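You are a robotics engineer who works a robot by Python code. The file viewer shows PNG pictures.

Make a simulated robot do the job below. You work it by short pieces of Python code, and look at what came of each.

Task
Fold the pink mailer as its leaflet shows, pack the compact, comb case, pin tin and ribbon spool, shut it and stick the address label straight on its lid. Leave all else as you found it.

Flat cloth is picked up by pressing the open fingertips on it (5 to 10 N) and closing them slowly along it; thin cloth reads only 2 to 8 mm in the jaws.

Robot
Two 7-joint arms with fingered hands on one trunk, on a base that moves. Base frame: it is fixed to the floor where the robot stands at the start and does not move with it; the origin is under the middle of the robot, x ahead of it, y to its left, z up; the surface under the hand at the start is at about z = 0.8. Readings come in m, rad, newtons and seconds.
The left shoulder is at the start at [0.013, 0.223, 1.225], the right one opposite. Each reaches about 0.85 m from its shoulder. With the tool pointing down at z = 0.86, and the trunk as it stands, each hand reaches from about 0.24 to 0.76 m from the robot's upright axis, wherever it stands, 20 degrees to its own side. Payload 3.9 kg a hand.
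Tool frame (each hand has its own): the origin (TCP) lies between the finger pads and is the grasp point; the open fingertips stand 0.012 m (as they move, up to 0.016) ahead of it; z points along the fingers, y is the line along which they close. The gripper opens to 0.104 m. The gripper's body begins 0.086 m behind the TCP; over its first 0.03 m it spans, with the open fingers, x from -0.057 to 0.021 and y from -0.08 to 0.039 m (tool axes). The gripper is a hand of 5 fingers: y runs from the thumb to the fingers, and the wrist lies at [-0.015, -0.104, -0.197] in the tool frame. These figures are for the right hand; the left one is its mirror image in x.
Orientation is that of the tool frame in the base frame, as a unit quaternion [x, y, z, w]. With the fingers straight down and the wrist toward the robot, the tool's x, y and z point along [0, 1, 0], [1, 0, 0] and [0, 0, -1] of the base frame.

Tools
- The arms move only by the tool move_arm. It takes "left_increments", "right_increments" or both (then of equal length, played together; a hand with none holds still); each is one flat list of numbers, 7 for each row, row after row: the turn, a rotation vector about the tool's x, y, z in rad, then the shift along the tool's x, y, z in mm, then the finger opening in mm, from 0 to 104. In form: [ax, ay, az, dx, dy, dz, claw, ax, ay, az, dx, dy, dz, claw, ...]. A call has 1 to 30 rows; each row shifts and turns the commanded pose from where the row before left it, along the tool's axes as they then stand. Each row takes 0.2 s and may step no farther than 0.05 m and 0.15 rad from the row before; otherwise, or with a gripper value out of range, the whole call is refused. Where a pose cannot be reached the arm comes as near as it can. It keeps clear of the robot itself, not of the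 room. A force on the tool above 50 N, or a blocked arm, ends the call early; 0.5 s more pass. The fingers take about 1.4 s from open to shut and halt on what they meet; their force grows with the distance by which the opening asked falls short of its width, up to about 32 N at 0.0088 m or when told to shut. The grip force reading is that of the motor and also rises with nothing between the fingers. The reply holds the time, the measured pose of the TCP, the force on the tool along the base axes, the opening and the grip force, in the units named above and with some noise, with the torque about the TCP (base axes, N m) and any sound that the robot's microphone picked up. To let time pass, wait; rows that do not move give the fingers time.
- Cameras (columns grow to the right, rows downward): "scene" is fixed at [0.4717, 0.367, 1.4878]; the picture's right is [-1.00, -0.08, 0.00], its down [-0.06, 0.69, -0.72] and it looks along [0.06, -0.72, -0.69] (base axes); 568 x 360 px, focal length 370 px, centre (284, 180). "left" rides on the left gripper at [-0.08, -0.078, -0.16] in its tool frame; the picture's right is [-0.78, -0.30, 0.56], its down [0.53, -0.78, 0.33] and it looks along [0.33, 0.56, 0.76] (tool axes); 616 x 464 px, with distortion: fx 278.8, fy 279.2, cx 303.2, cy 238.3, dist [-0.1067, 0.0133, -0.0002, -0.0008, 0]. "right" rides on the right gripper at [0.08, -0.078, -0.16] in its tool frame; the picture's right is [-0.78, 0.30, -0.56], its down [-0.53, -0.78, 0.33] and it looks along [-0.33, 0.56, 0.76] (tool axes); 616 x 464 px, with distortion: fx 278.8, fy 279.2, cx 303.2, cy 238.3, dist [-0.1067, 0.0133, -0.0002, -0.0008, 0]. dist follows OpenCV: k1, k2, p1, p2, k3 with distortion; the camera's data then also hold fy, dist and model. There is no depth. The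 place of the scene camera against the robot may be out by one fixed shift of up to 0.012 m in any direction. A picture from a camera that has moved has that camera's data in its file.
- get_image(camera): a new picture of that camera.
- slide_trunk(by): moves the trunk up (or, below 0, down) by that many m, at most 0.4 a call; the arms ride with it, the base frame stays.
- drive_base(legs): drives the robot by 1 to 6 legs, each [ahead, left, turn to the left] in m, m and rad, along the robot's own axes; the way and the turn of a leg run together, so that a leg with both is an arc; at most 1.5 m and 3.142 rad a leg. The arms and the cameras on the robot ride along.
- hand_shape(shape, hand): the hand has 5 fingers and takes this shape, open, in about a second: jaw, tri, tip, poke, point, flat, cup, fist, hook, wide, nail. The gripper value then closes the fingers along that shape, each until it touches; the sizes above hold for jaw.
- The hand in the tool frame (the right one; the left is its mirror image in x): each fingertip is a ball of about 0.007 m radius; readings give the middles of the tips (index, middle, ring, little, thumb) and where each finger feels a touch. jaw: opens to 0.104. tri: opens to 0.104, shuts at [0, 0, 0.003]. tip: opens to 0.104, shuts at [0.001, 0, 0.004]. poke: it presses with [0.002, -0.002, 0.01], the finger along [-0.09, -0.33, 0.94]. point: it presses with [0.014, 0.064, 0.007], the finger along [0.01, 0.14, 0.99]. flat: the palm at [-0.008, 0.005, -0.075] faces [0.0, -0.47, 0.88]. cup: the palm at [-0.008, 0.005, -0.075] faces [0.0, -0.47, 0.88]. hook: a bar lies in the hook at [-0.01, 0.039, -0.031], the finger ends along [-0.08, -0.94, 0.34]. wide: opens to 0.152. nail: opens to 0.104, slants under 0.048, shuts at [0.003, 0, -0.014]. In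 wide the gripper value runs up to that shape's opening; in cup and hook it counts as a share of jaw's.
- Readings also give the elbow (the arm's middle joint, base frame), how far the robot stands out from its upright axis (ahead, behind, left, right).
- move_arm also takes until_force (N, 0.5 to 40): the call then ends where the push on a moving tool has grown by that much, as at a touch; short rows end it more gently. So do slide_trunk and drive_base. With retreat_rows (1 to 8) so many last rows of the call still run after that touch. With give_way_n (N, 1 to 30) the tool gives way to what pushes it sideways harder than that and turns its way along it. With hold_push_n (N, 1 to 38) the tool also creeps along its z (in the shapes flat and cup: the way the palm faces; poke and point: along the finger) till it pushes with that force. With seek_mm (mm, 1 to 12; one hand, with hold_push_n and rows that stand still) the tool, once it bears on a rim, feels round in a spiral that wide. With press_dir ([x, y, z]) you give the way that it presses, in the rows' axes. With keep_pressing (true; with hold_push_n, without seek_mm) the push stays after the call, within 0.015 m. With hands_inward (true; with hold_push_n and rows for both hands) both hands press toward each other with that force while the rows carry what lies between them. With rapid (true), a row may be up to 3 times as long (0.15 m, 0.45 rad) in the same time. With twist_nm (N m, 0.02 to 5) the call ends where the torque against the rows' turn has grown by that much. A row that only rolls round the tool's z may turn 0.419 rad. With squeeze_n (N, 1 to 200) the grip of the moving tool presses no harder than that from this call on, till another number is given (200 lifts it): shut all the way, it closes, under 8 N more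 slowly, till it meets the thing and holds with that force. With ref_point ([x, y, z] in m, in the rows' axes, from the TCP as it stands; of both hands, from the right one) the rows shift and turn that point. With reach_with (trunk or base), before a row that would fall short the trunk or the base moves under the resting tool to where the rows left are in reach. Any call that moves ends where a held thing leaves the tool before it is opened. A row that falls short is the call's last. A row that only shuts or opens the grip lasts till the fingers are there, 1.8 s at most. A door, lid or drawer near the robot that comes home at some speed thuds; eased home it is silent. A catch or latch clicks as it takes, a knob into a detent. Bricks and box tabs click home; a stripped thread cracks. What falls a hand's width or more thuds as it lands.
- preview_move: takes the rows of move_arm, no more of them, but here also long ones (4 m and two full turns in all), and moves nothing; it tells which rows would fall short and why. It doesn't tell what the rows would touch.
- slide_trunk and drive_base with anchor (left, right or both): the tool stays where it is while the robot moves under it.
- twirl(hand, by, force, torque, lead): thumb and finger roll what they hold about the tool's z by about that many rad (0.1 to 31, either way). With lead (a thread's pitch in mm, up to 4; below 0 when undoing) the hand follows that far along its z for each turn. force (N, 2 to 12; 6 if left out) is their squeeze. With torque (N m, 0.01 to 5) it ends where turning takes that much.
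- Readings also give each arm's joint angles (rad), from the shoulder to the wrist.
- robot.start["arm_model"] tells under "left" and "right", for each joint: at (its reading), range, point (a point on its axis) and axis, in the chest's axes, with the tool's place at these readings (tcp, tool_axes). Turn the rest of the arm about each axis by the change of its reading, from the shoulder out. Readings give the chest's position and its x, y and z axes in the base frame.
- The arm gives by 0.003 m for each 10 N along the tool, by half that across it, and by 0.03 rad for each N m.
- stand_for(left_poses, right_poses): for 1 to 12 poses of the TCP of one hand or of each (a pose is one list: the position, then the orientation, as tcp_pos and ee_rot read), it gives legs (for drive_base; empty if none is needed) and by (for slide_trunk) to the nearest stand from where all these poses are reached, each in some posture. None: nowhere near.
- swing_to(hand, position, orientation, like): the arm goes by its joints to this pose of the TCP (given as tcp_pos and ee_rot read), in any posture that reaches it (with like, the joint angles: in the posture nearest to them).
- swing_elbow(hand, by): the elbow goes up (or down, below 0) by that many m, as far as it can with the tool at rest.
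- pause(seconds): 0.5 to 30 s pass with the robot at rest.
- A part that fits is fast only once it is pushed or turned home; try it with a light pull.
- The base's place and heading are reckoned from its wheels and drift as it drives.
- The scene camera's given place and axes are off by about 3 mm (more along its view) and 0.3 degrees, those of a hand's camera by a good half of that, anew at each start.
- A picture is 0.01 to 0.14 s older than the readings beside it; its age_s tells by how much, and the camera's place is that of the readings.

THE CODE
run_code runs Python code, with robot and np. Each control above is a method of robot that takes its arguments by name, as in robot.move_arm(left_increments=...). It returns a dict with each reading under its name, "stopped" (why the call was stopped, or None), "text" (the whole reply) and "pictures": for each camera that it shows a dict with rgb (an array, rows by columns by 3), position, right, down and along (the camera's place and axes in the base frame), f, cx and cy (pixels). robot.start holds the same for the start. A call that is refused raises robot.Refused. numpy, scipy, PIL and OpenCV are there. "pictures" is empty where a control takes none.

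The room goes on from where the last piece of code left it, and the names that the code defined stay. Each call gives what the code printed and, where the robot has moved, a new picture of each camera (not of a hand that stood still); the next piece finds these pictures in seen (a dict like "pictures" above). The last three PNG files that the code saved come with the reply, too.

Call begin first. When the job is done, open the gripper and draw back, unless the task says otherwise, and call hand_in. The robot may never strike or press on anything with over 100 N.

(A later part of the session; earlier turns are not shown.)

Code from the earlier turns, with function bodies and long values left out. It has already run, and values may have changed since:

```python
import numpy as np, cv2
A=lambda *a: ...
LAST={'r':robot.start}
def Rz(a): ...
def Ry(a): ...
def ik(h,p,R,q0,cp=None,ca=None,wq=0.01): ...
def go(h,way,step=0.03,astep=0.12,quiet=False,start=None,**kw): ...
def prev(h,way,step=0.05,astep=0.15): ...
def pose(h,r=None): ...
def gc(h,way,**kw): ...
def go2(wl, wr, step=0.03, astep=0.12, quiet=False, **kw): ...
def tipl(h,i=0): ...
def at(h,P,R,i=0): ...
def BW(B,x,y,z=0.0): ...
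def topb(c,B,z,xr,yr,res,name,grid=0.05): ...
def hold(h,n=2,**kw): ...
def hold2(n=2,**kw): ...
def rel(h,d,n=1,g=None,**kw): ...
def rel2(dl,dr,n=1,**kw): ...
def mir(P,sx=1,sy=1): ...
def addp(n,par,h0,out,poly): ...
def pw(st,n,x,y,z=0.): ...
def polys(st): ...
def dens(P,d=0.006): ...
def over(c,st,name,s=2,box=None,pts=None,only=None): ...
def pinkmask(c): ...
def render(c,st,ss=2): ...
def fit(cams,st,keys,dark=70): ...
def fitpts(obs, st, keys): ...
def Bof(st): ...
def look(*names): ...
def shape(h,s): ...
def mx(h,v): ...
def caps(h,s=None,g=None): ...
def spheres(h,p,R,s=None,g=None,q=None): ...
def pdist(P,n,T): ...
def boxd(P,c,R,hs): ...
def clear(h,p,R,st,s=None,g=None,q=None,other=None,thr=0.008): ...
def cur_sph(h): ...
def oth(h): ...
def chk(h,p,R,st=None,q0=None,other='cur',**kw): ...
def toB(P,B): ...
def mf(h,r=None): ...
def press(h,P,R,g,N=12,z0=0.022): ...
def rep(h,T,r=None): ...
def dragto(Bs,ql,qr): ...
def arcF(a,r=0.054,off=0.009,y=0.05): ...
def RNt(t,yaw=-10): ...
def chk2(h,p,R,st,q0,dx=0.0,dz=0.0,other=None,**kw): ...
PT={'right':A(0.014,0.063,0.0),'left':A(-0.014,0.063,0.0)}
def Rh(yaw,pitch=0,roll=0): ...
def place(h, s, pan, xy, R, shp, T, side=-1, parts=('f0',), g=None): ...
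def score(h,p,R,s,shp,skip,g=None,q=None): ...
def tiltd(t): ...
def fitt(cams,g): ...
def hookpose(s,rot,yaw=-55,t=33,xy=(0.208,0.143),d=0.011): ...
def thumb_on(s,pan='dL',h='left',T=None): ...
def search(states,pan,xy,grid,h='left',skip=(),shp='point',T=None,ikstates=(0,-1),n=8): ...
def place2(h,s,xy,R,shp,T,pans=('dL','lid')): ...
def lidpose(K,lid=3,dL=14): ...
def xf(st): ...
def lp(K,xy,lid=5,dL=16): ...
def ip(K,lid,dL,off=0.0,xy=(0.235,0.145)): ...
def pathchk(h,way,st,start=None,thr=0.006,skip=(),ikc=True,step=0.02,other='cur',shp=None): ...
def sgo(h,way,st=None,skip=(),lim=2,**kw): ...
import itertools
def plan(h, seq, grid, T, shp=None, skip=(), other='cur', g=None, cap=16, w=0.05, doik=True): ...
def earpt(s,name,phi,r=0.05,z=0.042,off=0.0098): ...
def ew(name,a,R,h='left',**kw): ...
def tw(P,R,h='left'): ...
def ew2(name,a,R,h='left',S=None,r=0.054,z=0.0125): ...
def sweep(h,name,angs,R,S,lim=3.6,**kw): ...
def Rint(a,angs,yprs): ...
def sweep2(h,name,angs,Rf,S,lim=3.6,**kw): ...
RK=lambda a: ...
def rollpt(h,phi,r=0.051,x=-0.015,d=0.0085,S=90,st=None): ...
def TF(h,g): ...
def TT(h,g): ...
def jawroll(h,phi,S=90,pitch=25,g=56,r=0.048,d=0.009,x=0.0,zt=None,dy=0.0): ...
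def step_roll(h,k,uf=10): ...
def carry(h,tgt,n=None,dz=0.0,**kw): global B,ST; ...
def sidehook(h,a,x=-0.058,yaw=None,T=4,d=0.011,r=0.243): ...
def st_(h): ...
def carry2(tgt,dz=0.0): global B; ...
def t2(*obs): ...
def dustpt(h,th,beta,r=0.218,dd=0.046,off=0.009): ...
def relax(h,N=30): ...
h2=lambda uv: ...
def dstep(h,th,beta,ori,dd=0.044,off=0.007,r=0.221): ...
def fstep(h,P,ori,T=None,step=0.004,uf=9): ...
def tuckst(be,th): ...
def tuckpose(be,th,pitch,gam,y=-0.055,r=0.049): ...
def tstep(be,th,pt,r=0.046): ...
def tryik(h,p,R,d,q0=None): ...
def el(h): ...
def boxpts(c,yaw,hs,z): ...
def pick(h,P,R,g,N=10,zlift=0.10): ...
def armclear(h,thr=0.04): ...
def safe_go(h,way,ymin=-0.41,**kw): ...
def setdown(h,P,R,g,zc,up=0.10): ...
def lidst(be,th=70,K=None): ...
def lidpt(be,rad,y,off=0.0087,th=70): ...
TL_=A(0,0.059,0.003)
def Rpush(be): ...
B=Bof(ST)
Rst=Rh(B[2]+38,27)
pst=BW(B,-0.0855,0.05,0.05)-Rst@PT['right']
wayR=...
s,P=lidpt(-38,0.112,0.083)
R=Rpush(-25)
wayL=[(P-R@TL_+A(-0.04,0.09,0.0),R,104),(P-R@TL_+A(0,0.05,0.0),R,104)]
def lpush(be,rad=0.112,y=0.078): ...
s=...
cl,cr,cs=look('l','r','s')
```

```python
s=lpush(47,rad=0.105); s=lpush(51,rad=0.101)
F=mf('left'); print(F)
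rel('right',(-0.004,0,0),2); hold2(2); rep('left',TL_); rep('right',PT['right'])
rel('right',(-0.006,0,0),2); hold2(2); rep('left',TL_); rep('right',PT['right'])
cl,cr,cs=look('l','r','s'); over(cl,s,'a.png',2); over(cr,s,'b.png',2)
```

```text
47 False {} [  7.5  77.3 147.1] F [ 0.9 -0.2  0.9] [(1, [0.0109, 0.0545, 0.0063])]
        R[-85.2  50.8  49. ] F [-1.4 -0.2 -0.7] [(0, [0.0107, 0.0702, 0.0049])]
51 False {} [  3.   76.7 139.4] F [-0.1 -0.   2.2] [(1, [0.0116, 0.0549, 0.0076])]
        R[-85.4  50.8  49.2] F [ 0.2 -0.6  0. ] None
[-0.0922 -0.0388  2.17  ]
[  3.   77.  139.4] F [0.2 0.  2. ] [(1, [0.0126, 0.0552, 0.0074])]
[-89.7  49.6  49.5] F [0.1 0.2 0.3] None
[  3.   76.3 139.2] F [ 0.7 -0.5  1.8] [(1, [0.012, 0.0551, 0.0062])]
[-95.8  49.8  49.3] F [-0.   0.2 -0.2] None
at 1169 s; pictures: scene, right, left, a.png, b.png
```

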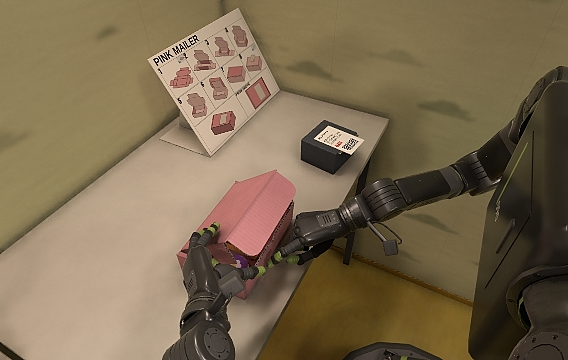

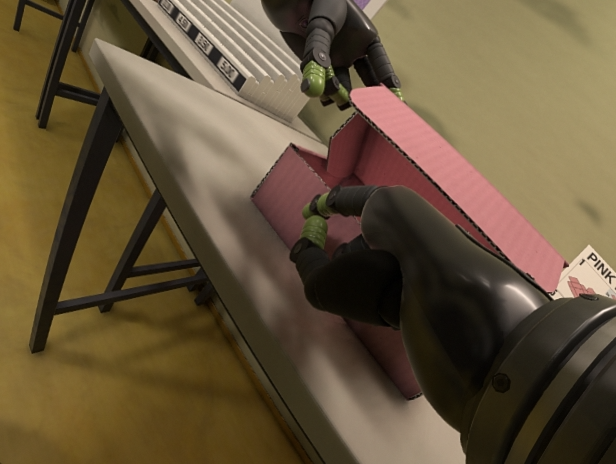

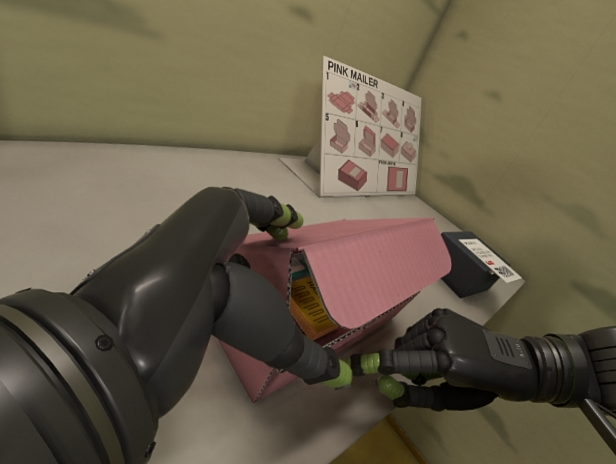

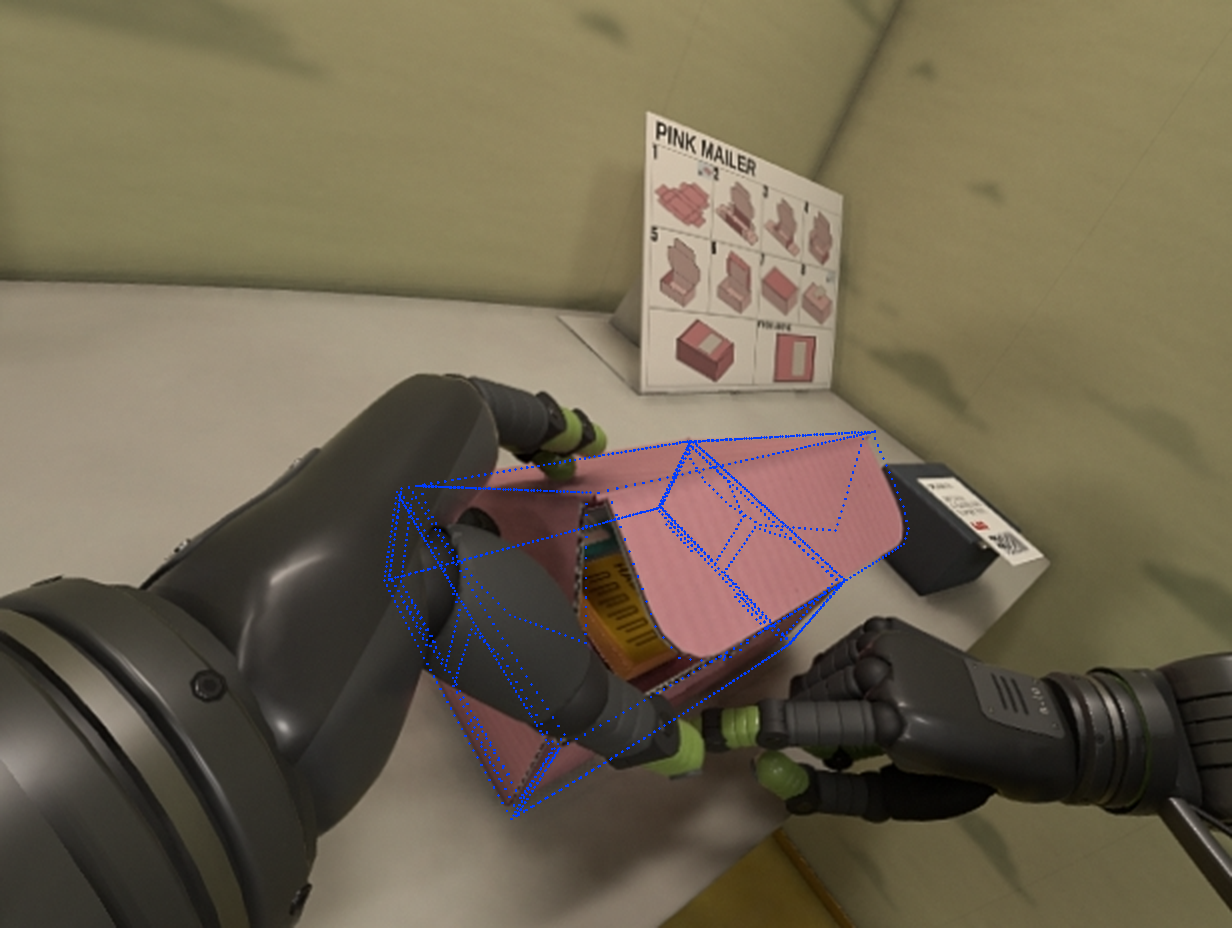

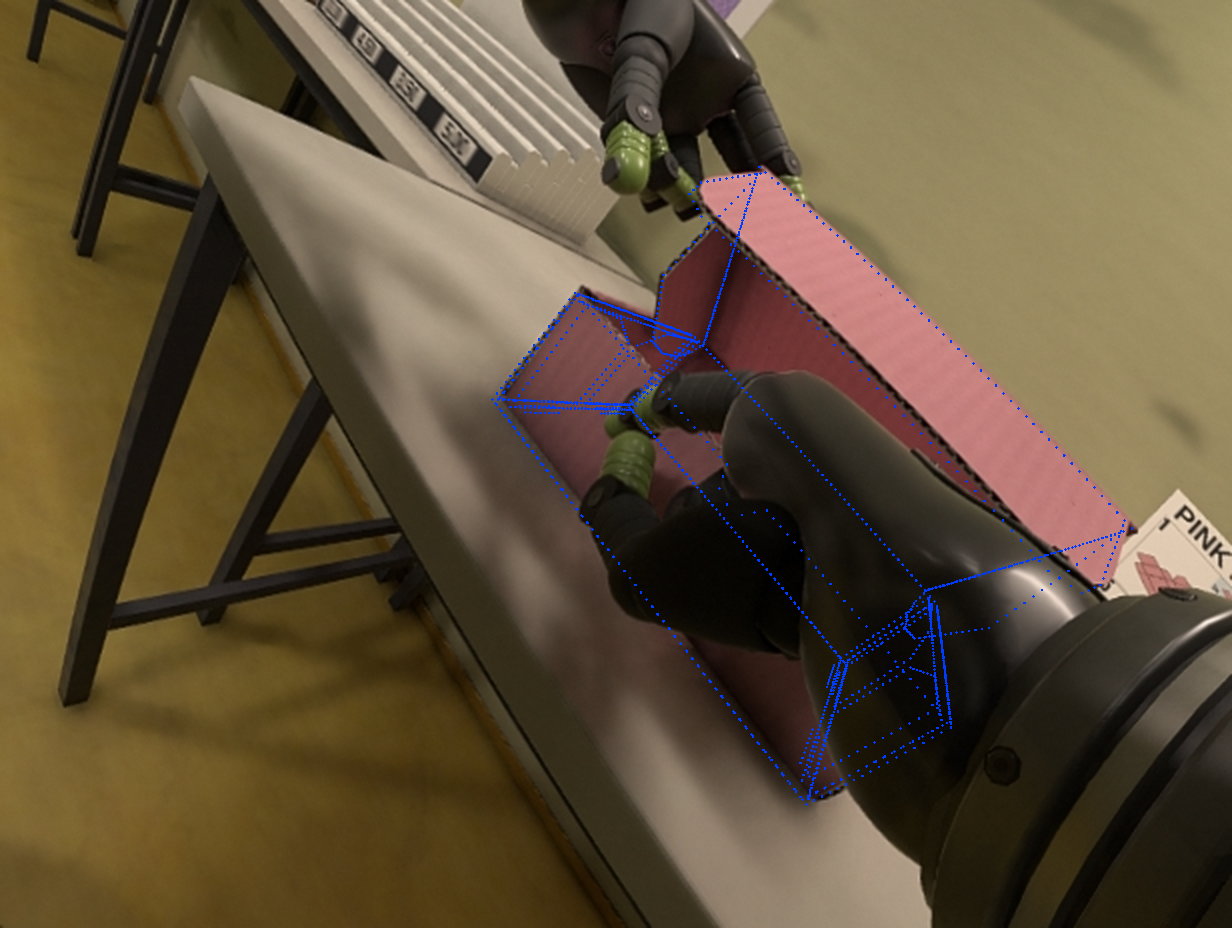

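```python
def oppose(be,th,r=0.045,sd=0.05,y=0.0,K=None,h='right'):
    s=lidst(be,th,K); Pt=pw(s,'tuck',0.29+r,y,-0.0087); Pf=pw(s,'lid',0.29-sd,y,-0.0087)
    v=toB(Pf,B)-toB(Pt,B); g=np.linalg.norm(v)*1000-14; pitch=np.degrees(np.arctan2(v[2],v[0])); R=Rh(B[2],pitch)
    return (Pt-R@TT(h,g),R,float(g)),s,pitch
q=A(0.5,0.3,-0.5,2.0,0.5,-1.0,0.0)
for be,th in ((51,70),(56,85),(60,100),(63,106),(68,104),(72,102)):
    (p,R,g),s,pt=oppose(be,th); print(be,th,'g %.1f pitch %.1f'%(g,pt),'tip',(toB(pw(s,'tuck',0.353,0),B)*1000).round(1),end='')
    q=chk('right',p,R,s,q0=q,s='jaw',g=g,thr=0.012)
p,R=pose('right'); S51=lidst(51)
(p1,R1,g1),_,_=oppose(51,70)
wayR=[(p+A(-0.02,-0.03,0.0),R,104),(p+A(-0.025,-0.16,0.02),R,104),(p+A(-0.01,-0.20,0.14),Rh(25,15),104),(p1+A(0,-0.10,0.07),Rh(15,0),104)]
pathchk('right',wayR,S51,thr=0.02); prev('right',wayR)
```

```text
51 70 g 73.8 pitch -5.9 tip [-92.1  -0.  128.7]  p [0.575 0.111 0.946] ik 0.0mm 0.0deg [ 0.78  0.06 -0.69  1.87  0.21 -1.98  0.73] el [ 0.37 -0.1   0.95] {'f0-lid': 1, 'f1-lid': 0, 'f2-lid': 3, 'thumb-tuck': 0}
56 85 g 67.9 pitch 6.1 tip [-85.4  -0.  102. ]  p [0.572 0.111 0.931] ik 0.0mm 0.0deg [ 0.68  0.14 -0.8   2.01  0.04 -1.82  0.79] el [ 0.34 -0.13  0.93] {'f0-lid': 1, 'f1-lid': 0, 'f2-lid': 3, 'thumb-tuck': 0}
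60 100 g 60.5 pitch 17.1 tip [-72.7   0.   83. ]  p [0.572 0.111 0.919] ik 0.0mm 0.0deg [ 0.6   0.21 -0.9   2.08 -0.15 -1.66  0.87] el [ 0.32 -0.15  0.92] {'f0-lid': 1, 'f1-lid': 0, 'f2-lid': 3, 'thumb-tuck': 0}
63 106 g 57.2 pitch 22.8 tip [-66.8   0.   73.7]  p [0.572 0.111 0.912] ik 0.0mm 0.0deg [ 0.55  0.25 -0.95  2.1  -0.27 -1.56  0.92] el [ 0.3  -0.16  0.91] {'f0-lid': 1, 'f1-lid': 0, 'f2-lid': 3, 'thumb-tuck': 0}
68 104 g 58.3 pitch 26.9 tip [-68.9   0.   61.5]  p [0.568 0.11  0.902] ik 0.0mm 0.0deg [ 0.51  0.28 -1.    2.1  -0.38 -1.49  0.98] el [ 0.29 -0.17  0.9 ] {'thumb-F': 9, 'f0-lid': 1, 'f1-lid': 0, 'f2-lid': 3, 'thumb-tuck': 0}
72 102 g 59.4 pitch 30.0 tip [-70.2  -0.   51.6]  p [0.565 0.11  0.893] ik 0.0mm 0.0deg [ 0.47  0.3  -1.03  2.09 -0.46 -1.44  1.03] el [ 0.28 -0.18  0.9 ] {'thumb-F': 3, 'f0-lid': 1, 'f1-lid': 0, 'f2-lid': 3, 'thumb-tuck': 0}
   path right ikerr 14 q [ 1.03  0.58 -0.76  2.09  0.8  -1.76  0.77] {}
right hand would fall short: row 7 (row 7: joint 4 at its end (1 is at the shoulder); short by 0.031 m and 0.087 rad; another posture of the arm reaches the last pose; with reach_with the robot looks for a place from which the rows are in reach)
right fingertips at the last pose, as now bent (base frame): [[0.599, -0.209, 1.016], [0.526, -0.222, 1.073], [0.521, -0.236, 1.079], [0.52, -0.248, 1.083], [0.568, -0.199, 1.043]]
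at 1171 s; pictures: scene
```

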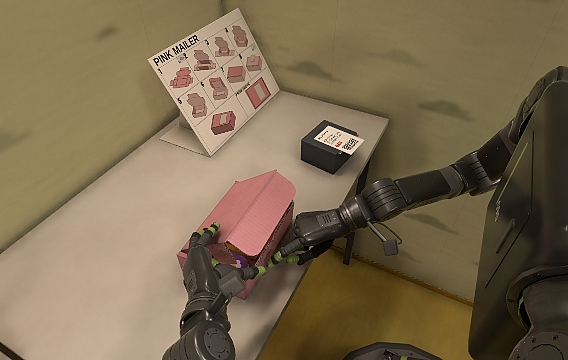

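```python
(p1,R1,g1),_,pt=oppose(51,70,sd=0.04); print(p1,g1,pt)
wayR=[(p+A(-0.015,-0.03,0.0),R,104),(p+A(-0.012,-0.08,0.005),Rh(50,20),104),(A(0.49,-0.06,0.87),Rh(55,10),104),(A(0.53,-0.07,0.99),Rh(40,8),104),(p1+A(0,-0.09,0.075),Rh(15,5),104)]
pathchk('right',wayR,S51,thr=0.025); prev('right',wayR)
```

```text
[0.5708 0.1105 0.9491] 65.65979470735613 -1.9368128894224992
   path right ikerr 0 q [ 1.15  0.67 -0.94  2.16  0.81 -1.63  0.92] {'f0-F': (21, 0), 'curl-F': (20, 2), 'palm-tuck': (19, 2), 'curl-tuck': (23, 1), 'curl-eFR': (21, 2), 'curl-SR': (22, 2), 'curl-TR': (23, 2), 'curl-IR': (23, 2), 'f0-eFR': (23, 2), 'f0-SR': (24, 2), 'f0-tuck': (11, 3), 'f0-lid': (24, 3)}
every row is in reach
right fingertips at the last pose, as now bent (base frame): [[0.598, -0.198, 1.029], [0.521, -0.21, 1.08], [0.516, -0.225, 1.086], [0.514, -0.237, 1.09], [0.565, -0.188, 1.054]]
at 1173 s; pictures: scene
```

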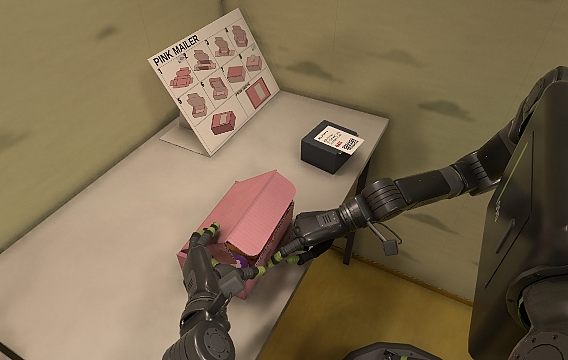

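```python
wayR[2]=(A(0.485,-0.075,0.87),Rh(55,10),104); wayR[3]=(A(0.52,-0.085,0.99),Rh(40,8),104)
sgo('right',wayR,st=S51,step=0.02); armclear('right')
shape('right','jaw'); rep('left',TL_)
cl,cr,cs=look('l','r','s'); over(cl,S51,'a.png',2); over(cr,S51,'b.png',2)
```

```text
path right ikerr 0 q [ 1.16  0.67 -0.94  2.16  0.81 -1.62  0.92] {}
t=1181.1 stop=None
  r p=[0.5721 0.022  1.0254] F=[-0.4  0.   0.9] T=[-0.02  0.    0.01] gap=0.0 gf=0.1 el=[ 0.38 -0.29  1.09]
    err mm [1.3 1.5 1.3] deg 0.2 q [ 1.18  0.67 -0.96  2.15  0.82 -1.62  0.94]
    > left_touch: [-, [0.0121, 0.0549, 0.0072], -, -, -]
   arm [ 0.383 -0.289  1.085] {}
right jaw tips [[0.0061, 0.0587, 0.0036], [-0.0092, 0.0505, 0.0039], [-0.028, 0.0486, 0.0019], [-0.0443, 0.0458, -0.0141], [0.002, -0.0554, 0.0026]]
    > left_touch: [-, [0.0117, 0.055, 0.0072], -, -, -]
[  3.6  77.  138.8] F [ 0.5 -1.   3.2] [(1, [0.0117, 0.055, 0.0072])]
at 1182 s; pictures: scene, right, a.png, b.png
```

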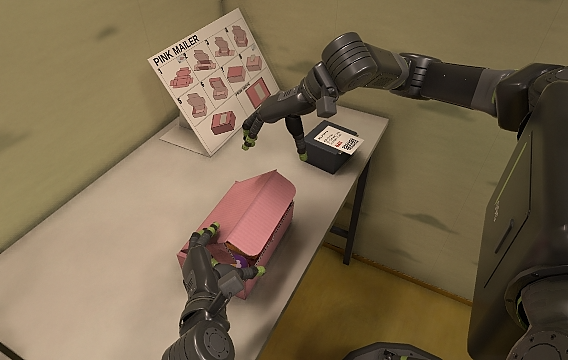

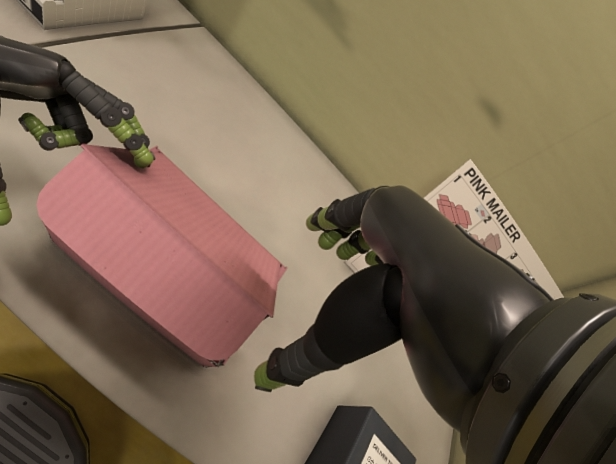

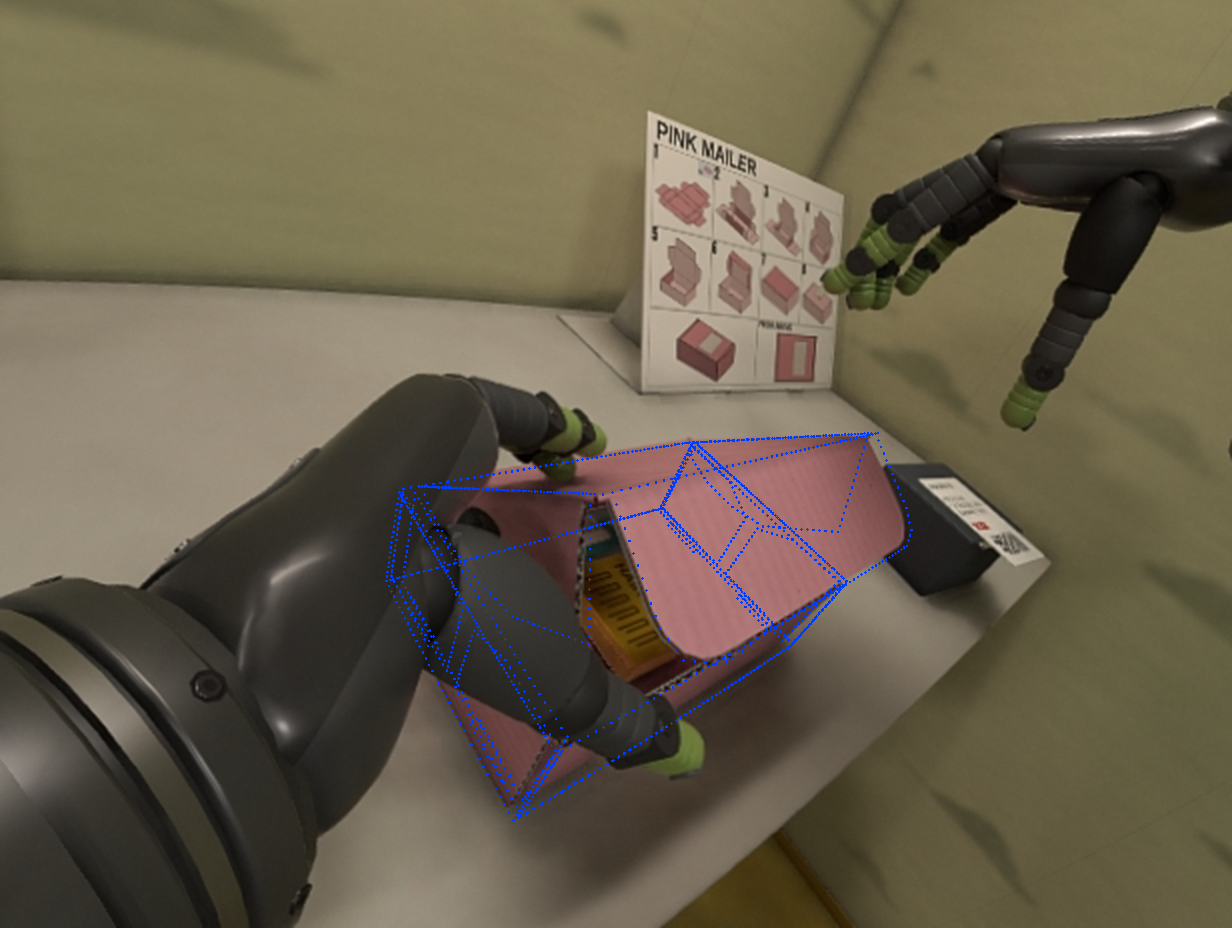

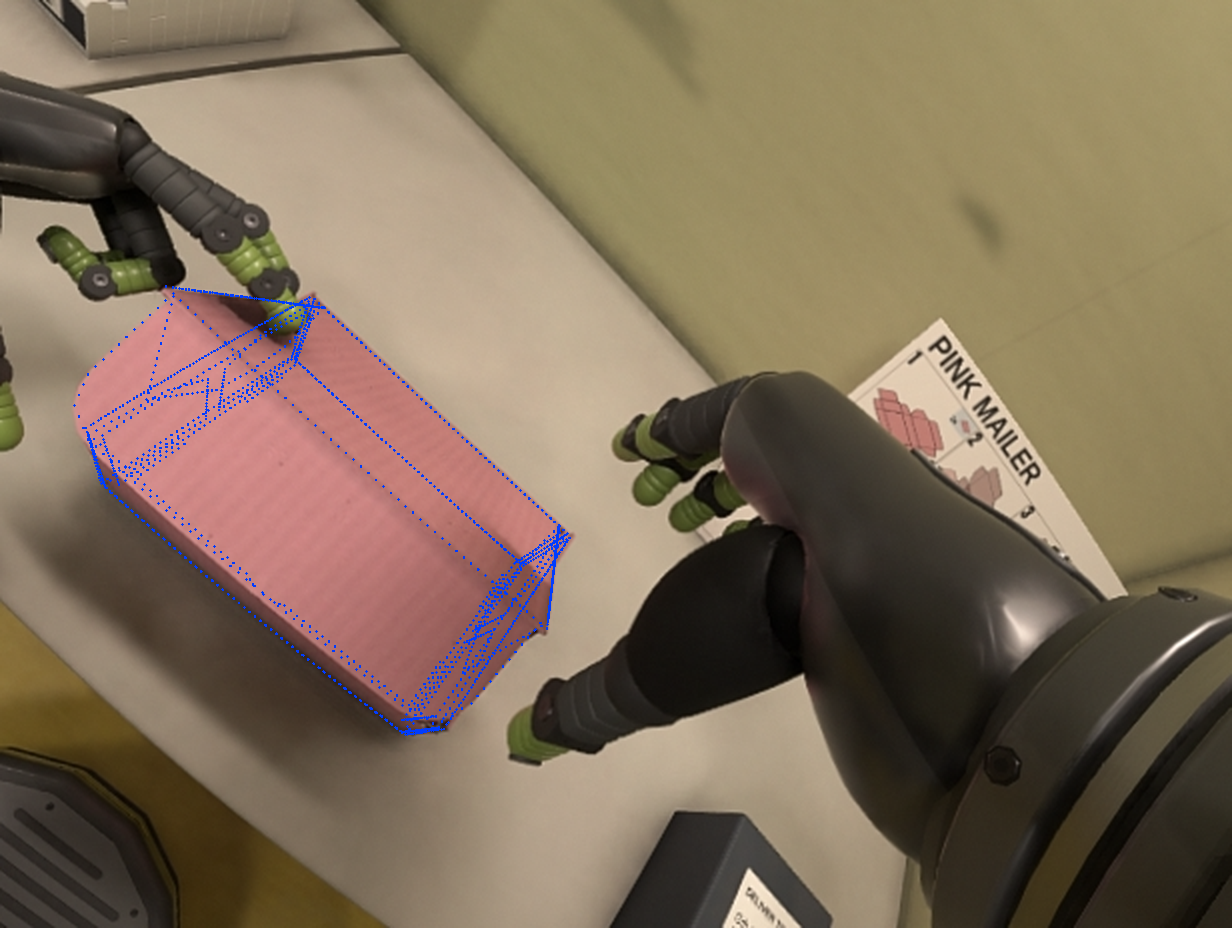

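```python
h='right'
def opf(be,pitch,g,sd=0.045,y=0.0,off=0.0087,K=None):
    s=lidst(be,70,K); R=Rh(B[2],pitch); Pf=pw(s,'lid',0.29-sd,y-0.011,-off)
    return (Pf-R@TF(h,g),R,float(g)),s
w0,_=opf(51,2,80,off=0.035); w1,_=opf(51,2,80,off=0.014)
w0=(w0[0]+A(0,0,0.01),w0[1],80)
pathchk(h,[w0,w1],S51,thr=0.03)
sgo(h,[w0],st=S51,step=0.02)
go(h,[w1],step=0.006,quiet=True,until_force=2); hold2(2); st_(h); rep('left',TL_)
w2,s=opf(54,3,80)
go(h,[w2],step=0.003,quiet=True,until_force=6); hold2(2); st_(h); rep('left',TL_)
cl,cr,cs=look('l','r','s'); over(cl,s,'a.png',2); over(cr,s,'b.png',2)
```

```text
path right ikerr 0 q [ 1.12  0.36 -1.18  1.98  0.53 -1.76  1.24] {'thumb-tuck': (1, 1), 'thumb-lid': (29, 0), 'f0-lid': (7, 1), 'f1-lid': (6, 1), 'f2-lid': (9, 1), 'f3-lid': (21, 1)}
   path right ikerr 0 q [ 1.18  0.34 -1.14  1.94  0.58 -1.78  1.21] {}
t=1186.1 stop=None
  r p=[0.5828 0.1097 0.9726] F=[-0.6 -0.5  0.6] T=[ 0.04  0.02 -0.04] gap=79.4 gf=0.0 el=[ 0.42 -0.19  1.06]
    err mm [-0.9 -1.4 -1.8] deg 0.3 q [ 1.17  0.34 -1.15  1.95  0.57 -1.78  1.22]
    > left_touch: [-, [0.0111, 0.0549, 0.0064], -, -, -]
None gap 80.0/79.4 gf 0.1 mid [  6. -11. 144.] th [-90.   1. 142.] F [ 0.1 -0.2  0. ] [] None
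[  3.8  77.5 138.7] F [ 0.6 -0.6  1. ] [(1, [0.0119, 0.0548, 0.0074])]
None gap 80.0/77.2 gf 2.5 mid [ -3. -11. 136.] th [-92.  -1. 132.] F [ 0.1 -0.1  0.6] [0, 4] None
[  2.2  77.6 139.8] F [ 0.1 -0.1  0.3] None
at 1191 s; pictures: scene, right, a.png, b.png
```

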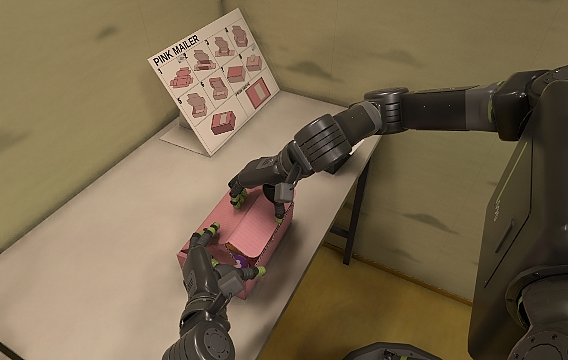

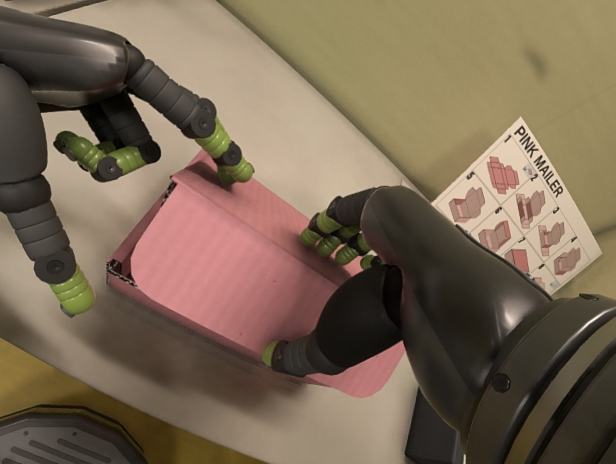

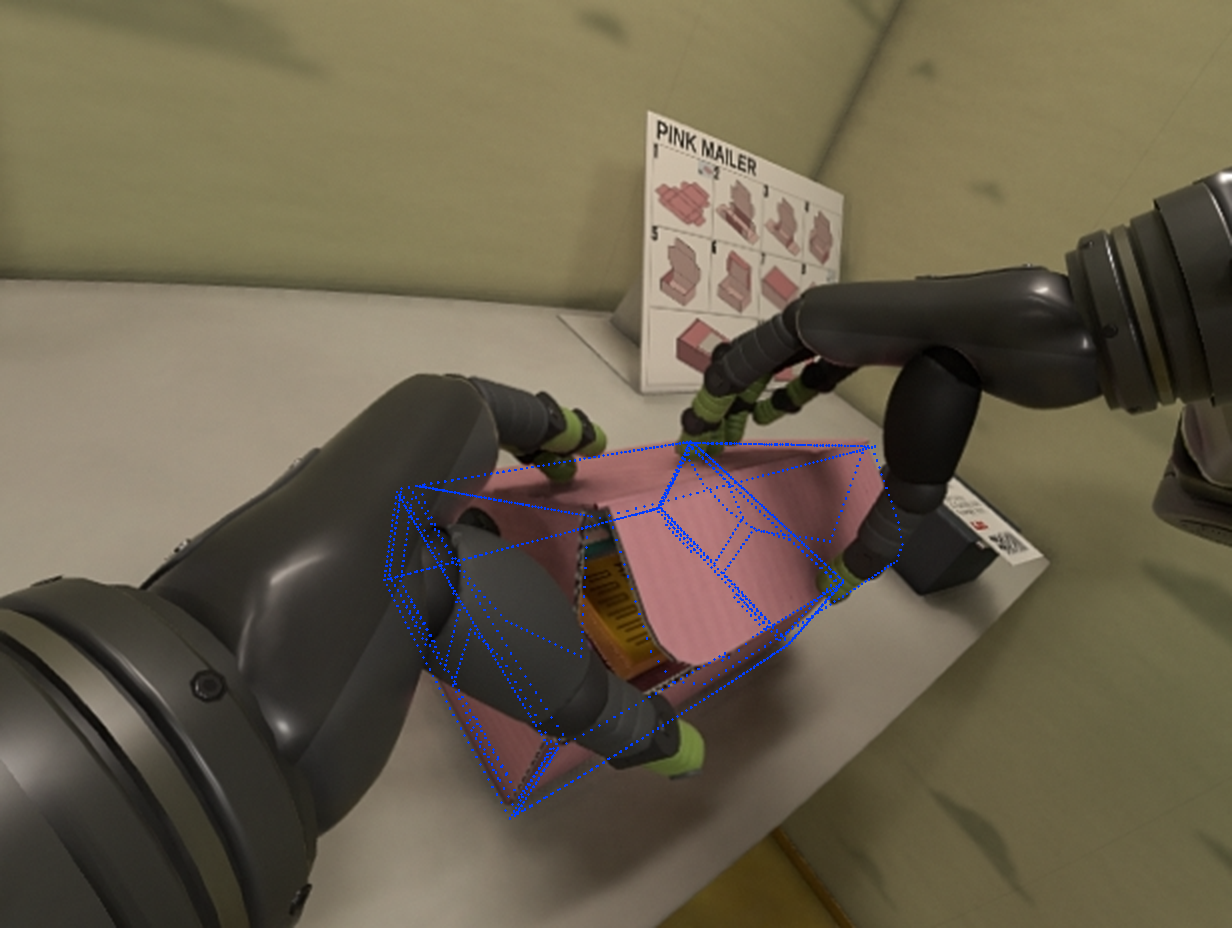

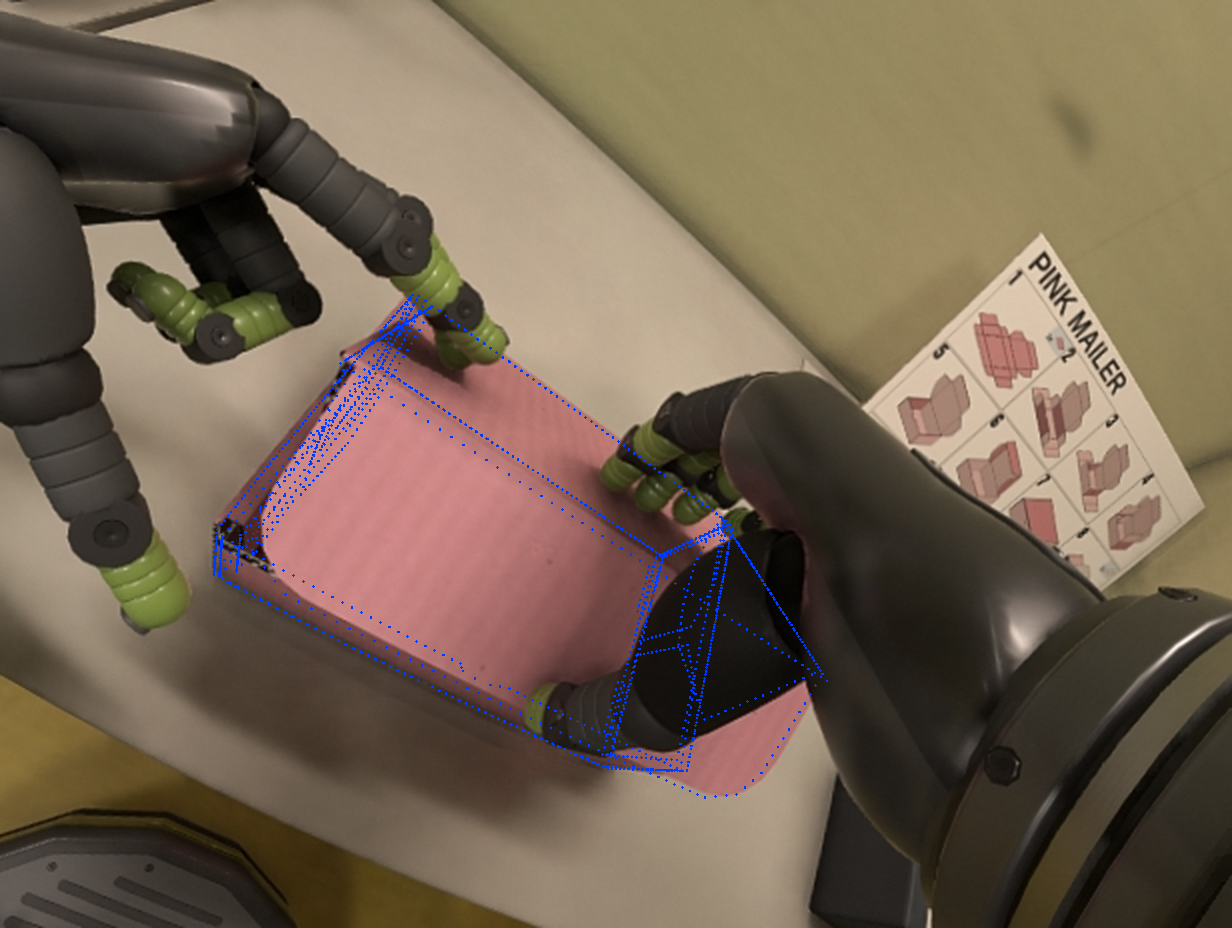

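```python
S54=lidst(54)
for yw,pt,tl in itertools.product((-80,-95,-110),(10,30),(0,-12)):
    R=Rz(B[2])@Ry(-tl)@Rh(yw,pt); p=BW(B,0.0865,0.02,0.048)-R@PT['left']
    print(yw,pt,tl,end=''); q=chk('left',p,R,S54,s='point',thr=0.012)
```

```text
-80 10 0  p [0.698 0.2   0.839] ik 0.0mm 0.0deg [ 1.04  0.34 -0.92  0.95  1.6  -1.13 -1.1 ] el [0.4  0.45 1.03] {'f0-K': 3, 'thenar-K': 1, 'thumb-K': -9, 'f0-lid': 3, 'thenar-lid': -4, 'thumb-lid': -9, 'thenar-eKL': 6, 'thumb-eKL': 11, 'thenar-dL': -4, 'thumb-dL': 0, 'thenar-SL': 6, 'thumb-SL': 11, 'thenar-TL': 2, 'thumb-TL': 6, 'thenar-IL': 2, 'thumb-IL': 6}
-80 10 -12  p [0.695 0.2   0.839] ik 0.0mm 0.0deg [ 1.13  0.2  -0.88  0.62  1.64 -1.31 -1.13] el [0.42 0.4  1.05] {'f0-K': 4, 'thenar-K': 3, 'thumb-K': -9, 'f0-lid': 7, 'thenar-lid': 2, 'thumb-lid': -8, 'thenar-eKL': 8, 'thenar-dL': 2, 'thumb-dL': 5, 'thenar-SL': 8, 'thenar-TL': 6, 'thumb-TL': 10, 'thenar-IL': 6, 'thumb-IL': 10}
-80 30 0  p [0.699 0.193 0.819] ik 0.0mm 0.0deg [ 0.88  0.28 -0.65  0.78  1.82 -1.14 -1.5 ] el [0.38 0.43 0.98] {'f0-K': 1, 'thenar-K': -9, 'curl-K': 8, 'thumb-K': -9, 'f0-lid': 1, 'curl-lid': 11, 'palm-lid': 9, 'thumb-lid': 4, 'thenar-lid': 3, 'thenar-eKL': -12, 'curl-eKL': 8, 'thumb-eKL': -7, 'palm-dL': 9, 'thenar-dL': 1, 'thumb-dL': 5, 'thenar-SL': -13, 'curl-SL': 9, 'thumb-SL': -4, 'thenar-TL': -6, 'thumb-TL': 7, 'thenar-IL': -12, 'curl-IL': 12, 'thumb-IL': -7}
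-80 30 -12  p [0.693 0.192 0.818] ik 0.0mm 0.0deg [ 0.97  0.22 -0.66  0.59  1.82 -1.25 -1.39] el [0.4  0.41 1.  ] {'f0-K': 4, 'thenar-K': -11, 'curl-K': 10, 'thumb-K': -8, 'f0-lid': 5, 'thenar-lid': 0, 'thumb-lid': 2, 'thenar-eKL': -13, 'curl-eKL': 10, 'thumb-eKL': -7, 'thenar-dL': -1, 'thumb-dL': 3, 'thenar-SL': -13, 'curl-SL': 12, 'thumb-SL': -4, 'thenar-TL': -7, 'thumb-TL': 4, 'thenar-IL': -12, 'thumb-IL': -7}
-95 10 0  p [0.714 0.198 0.839] ik 0.1mm 0.0deg [ 1.24  0.07 -0.83  0.3   1.62 -1.39 -1.62] el [0.44 0.36 1.08] {'f0-K': 4, 'thenar-K': 9, 'thumb-K': 1, 'f0-lid': 5, 'thenar-lid': 9, 'thumb-lid': 1, 'thenar-dL': 10}
-95 10 -12  p [0.711 0.198 0.835] ik 14.9mm 4.8deg [ 1.29  0.02 -0.99  0.13  1.8  -1.44 -1.58] el [0.44 0.34 1.09] {'f0-K': 4, 'thumb-K': 5, 'f0-lid': 9, 'thumb-lid': 5}
-95 30 0  p [0.714 0.19  0.819] ik 11.3mm 3.6deg [ 1.18  0.08 -0.86  0.13  2.03 -1.41 -1.91] el [0.43 0.36 1.06] {'f0-K': 4, 'thenar-K': 5, 'thumb-K': 1, 'f0-lid': 6, 'thumb-lid': 7, 'thenar-eKL': 5, 'thumb-eKL': 10, 'thenar-SL': 6, 'thumb-SL': 11, 'thenar-IL': 10}
-95 30 -12  p [0.707 0.19  0.815] ik 20.3mm 6.5deg [ 1.17  0.08 -0.89  0.13  2.06 -1.44 -1.73] el [0.43 0.36 1.06] {'f0-K': 4, 'thenar-K': 6, 'thumb-K': 1, 'f0-lid': 9, 'thumb-lid': 8, 'thenar-eKL': 6, 'thumb-eKL': 11, 'thenar-SL': 7, 'thenar-IL': 10}
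-110 10 0  p [0.729 0.191 0.839] ik 20.8mm 6.6deg [ 1.31 -0.01 -0.94  0.13  1.7  -1.46 -1.88] el [0.45 0.33 1.1 ] {'f0-K': 4, 'thumb-K': 10, 'f0-lid': 7, 'thumb-lid': 10}
-110 10 -12  p [0.726 0.191 0.832] ik 37.3mm 12.0deg [ 1.3   0.   -0.98  0.13  1.77 -1.5  -1.77] el [0.45 0.34 1.1 ] {'f0-K': 4, 'f0-lid': 10}
-110 30 0  p [0.727 0.184 0.819] ik 36.5mm 11.7deg [ 1.21  0.05 -0.75  0.13  1.82 -1.49 -1.99] el [0.44 0.35 1.07] {'f0-K': 4, 'thumb-K': 12, 'f0-lid': 9}
-110 30 -12  p [0.72  0.184 0.813] ik 47.1mm 15.1deg [ 1.18  0.05 -0.58  0.13  1.69 -1.54 -1.84] el [0.43 0.36 1.06] {'f0-K': 4}
at 1191 s; pictures: none, as the robot has not moved
```

```python
TI=A(-0.006,0.059,0.003); res=[]
O=cur_sph('right')
for yw,pt,gm,y in itertools.product((-25,-40,-55,-70),(-20,-10,0),(0,-20,-35),(0.04,)):
    R=Rh(B[2]+yw,pt)@Ry(gm); p=BW(B,0.0875,y,0.052)-R@TI
    q,e,ea=ik('left',p,R,A(1.0,0.4,-0.8,1.2,1.4,-1.1,-0.3))
    c=clear('left',p,R,S54,s='jaw',g=104,q=q,other=O,thr=0.03)
    m=min([v for k,v in c.items() if not k.startswith('f0')]+[30]); m0=min([v for k,v in c.items() if k.startswith('f0')]+[30])
    if e<0.002: res.append((m,m0,yw,pt,gm,q.round(2),{k:v for k,v in c.items() if v<9}))
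for r in sorted(res,key=lambda r:-min(r[0],r[1]+6))[:10]: print(r)
```

```text
(10, 4, -55, -20, 0, array([ 1.2 ,  0.27, -1.1 ,  1.14,  1.12, -1.42, -0.19]), {'f0-K': 4, 'f0-lid': 4})
(14, 4, -55, -20, -20, array([ 1.22,  0.2 , -0.98,  0.8 ,  1.34, -1.48, -0.29]), {'f0-K': 4, 'f0-lid': 8})
(13, 4, -55, -20, -35, array([ 1.27,  0.08, -0.86,  0.39,  1.43, -1.55, -0.44]), {'f0-K': 4})
(13, 4, -55, -10, -20, array([ 1.11,  0.31, -0.92,  0.99,  1.38, -1.35, -0.33]), {'f0-K': 4, 'f0-lid': 7})
(13, 4, -55, -10, -35, array([ 1.14,  0.21, -0.82,  0.64,  1.52, -1.46, -0.45]), {'f0-K': 4})
(11, 4, -55, 0, -20, array([ 1.  ,  0.38, -0.85,  1.09,  1.44, -1.22, -0.41]), {'f0-K': 4, 'f0-lid': 5})
(12, 4, -55, 0, -35, array([ 1.04,  0.27, -0.75,  0.75,  1.59, -1.37, -0.56]), {'f0-K': 4})
(18, 4, -70, -20, -20, array([ 1.34, -0.  , -0.95,  0.33,  1.33, -1.55, -0.77]), {'f0-K': 4, 'f0-lid': 8})
(18, 4, -70, -10, -20, array([ 1.23,  0.15, -0.9 ,  0.59,  1.43, -1.48, -0.75]), {'f0-K': 4, 'f0-lid': 7})
(19, 4, -70, 0, -20, array([ 1.13,  0.23, -0.82,  0.7 ,  1.51, -1.41, -0.84]), {'f0-K': 4, 'f0-lid': 6})
at 1191 s; pictures: none, as the robot has not moved
```

```python
hl='left'; p,R=pose(hl)
sgo(hl,[(p+A(0.006,0.01,0.015),R,104),(p+A(0.02,0.07,0.04),R,104)],st=S54,lim=-3,quiet=True,step=0.015)
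shape(hl,'jaw')
Rbk=Rh(B[2]-58,-5)@Ry(-20); pbk=BW(B,0.0875,0.04,0.052)-Rbk@TI
way=[(pbk+A(-0.02,0.06,0.11),Rbk,104),(pbk+A(0.015,0.01,0.06),Rbk,104),(pbk+A(0.012,0,0.0),Rbk,104)]
sgo(hl,way,st=S54,step=0.02); hold2(2); rep(hl,TI); st_('right')
cl,cr,cs=look('l','r','s'); over(cl,S54,'a.png',2); over(cr,S54,'b.png',2)
```

```text
path left ikerr 0 q [ 0.47  0.94 -0.53  1.83  1.89 -0.65  0.18] {}
left jaw tips [[-0.0057, 0.0577, 0.0031], [0.0111, 0.0589, 0.0038], [0.028, 0.0502, 0.002], [0.0435, 0.048, -0.0144], [-0.0003, -0.06, 0.0014]]
    > right_touch: [-, [-0.0121, 0.0416, 0.009], -, -, -]
   path left ikerr 0 q [ 1.14  0.31 -0.99  0.89  1.53 -1.27 -0.49] {}
t=1201.5 stop=None
  l p=[0.6844 0.2081 0.8585] F=[-0.8  0.  -0.3] T=[0.01 0.   0.05] gap=95.9 gf=0.0 el=[0.41 0.44 1.05]
    err mm [ 2.7 -0.3 -1.4] deg 0.2 q [ 1.13  0.32 -0.98  0.9   1.52 -1.27 -0.49]
    > right_touch: [-, [-0.0113, 0.0408, 0.0095], -, -, -]
[102.5  38.9  50.4] F [0.1 0.1 0. ] None
None gap 80.0/76.6 gf 0.5 mid [ -3. -13. 136.] th [-94.  -1. 133.] F [0.4 0.3 0.8] [1] None
at 1202 s; pictures: scene, left, a.png, b.png
```

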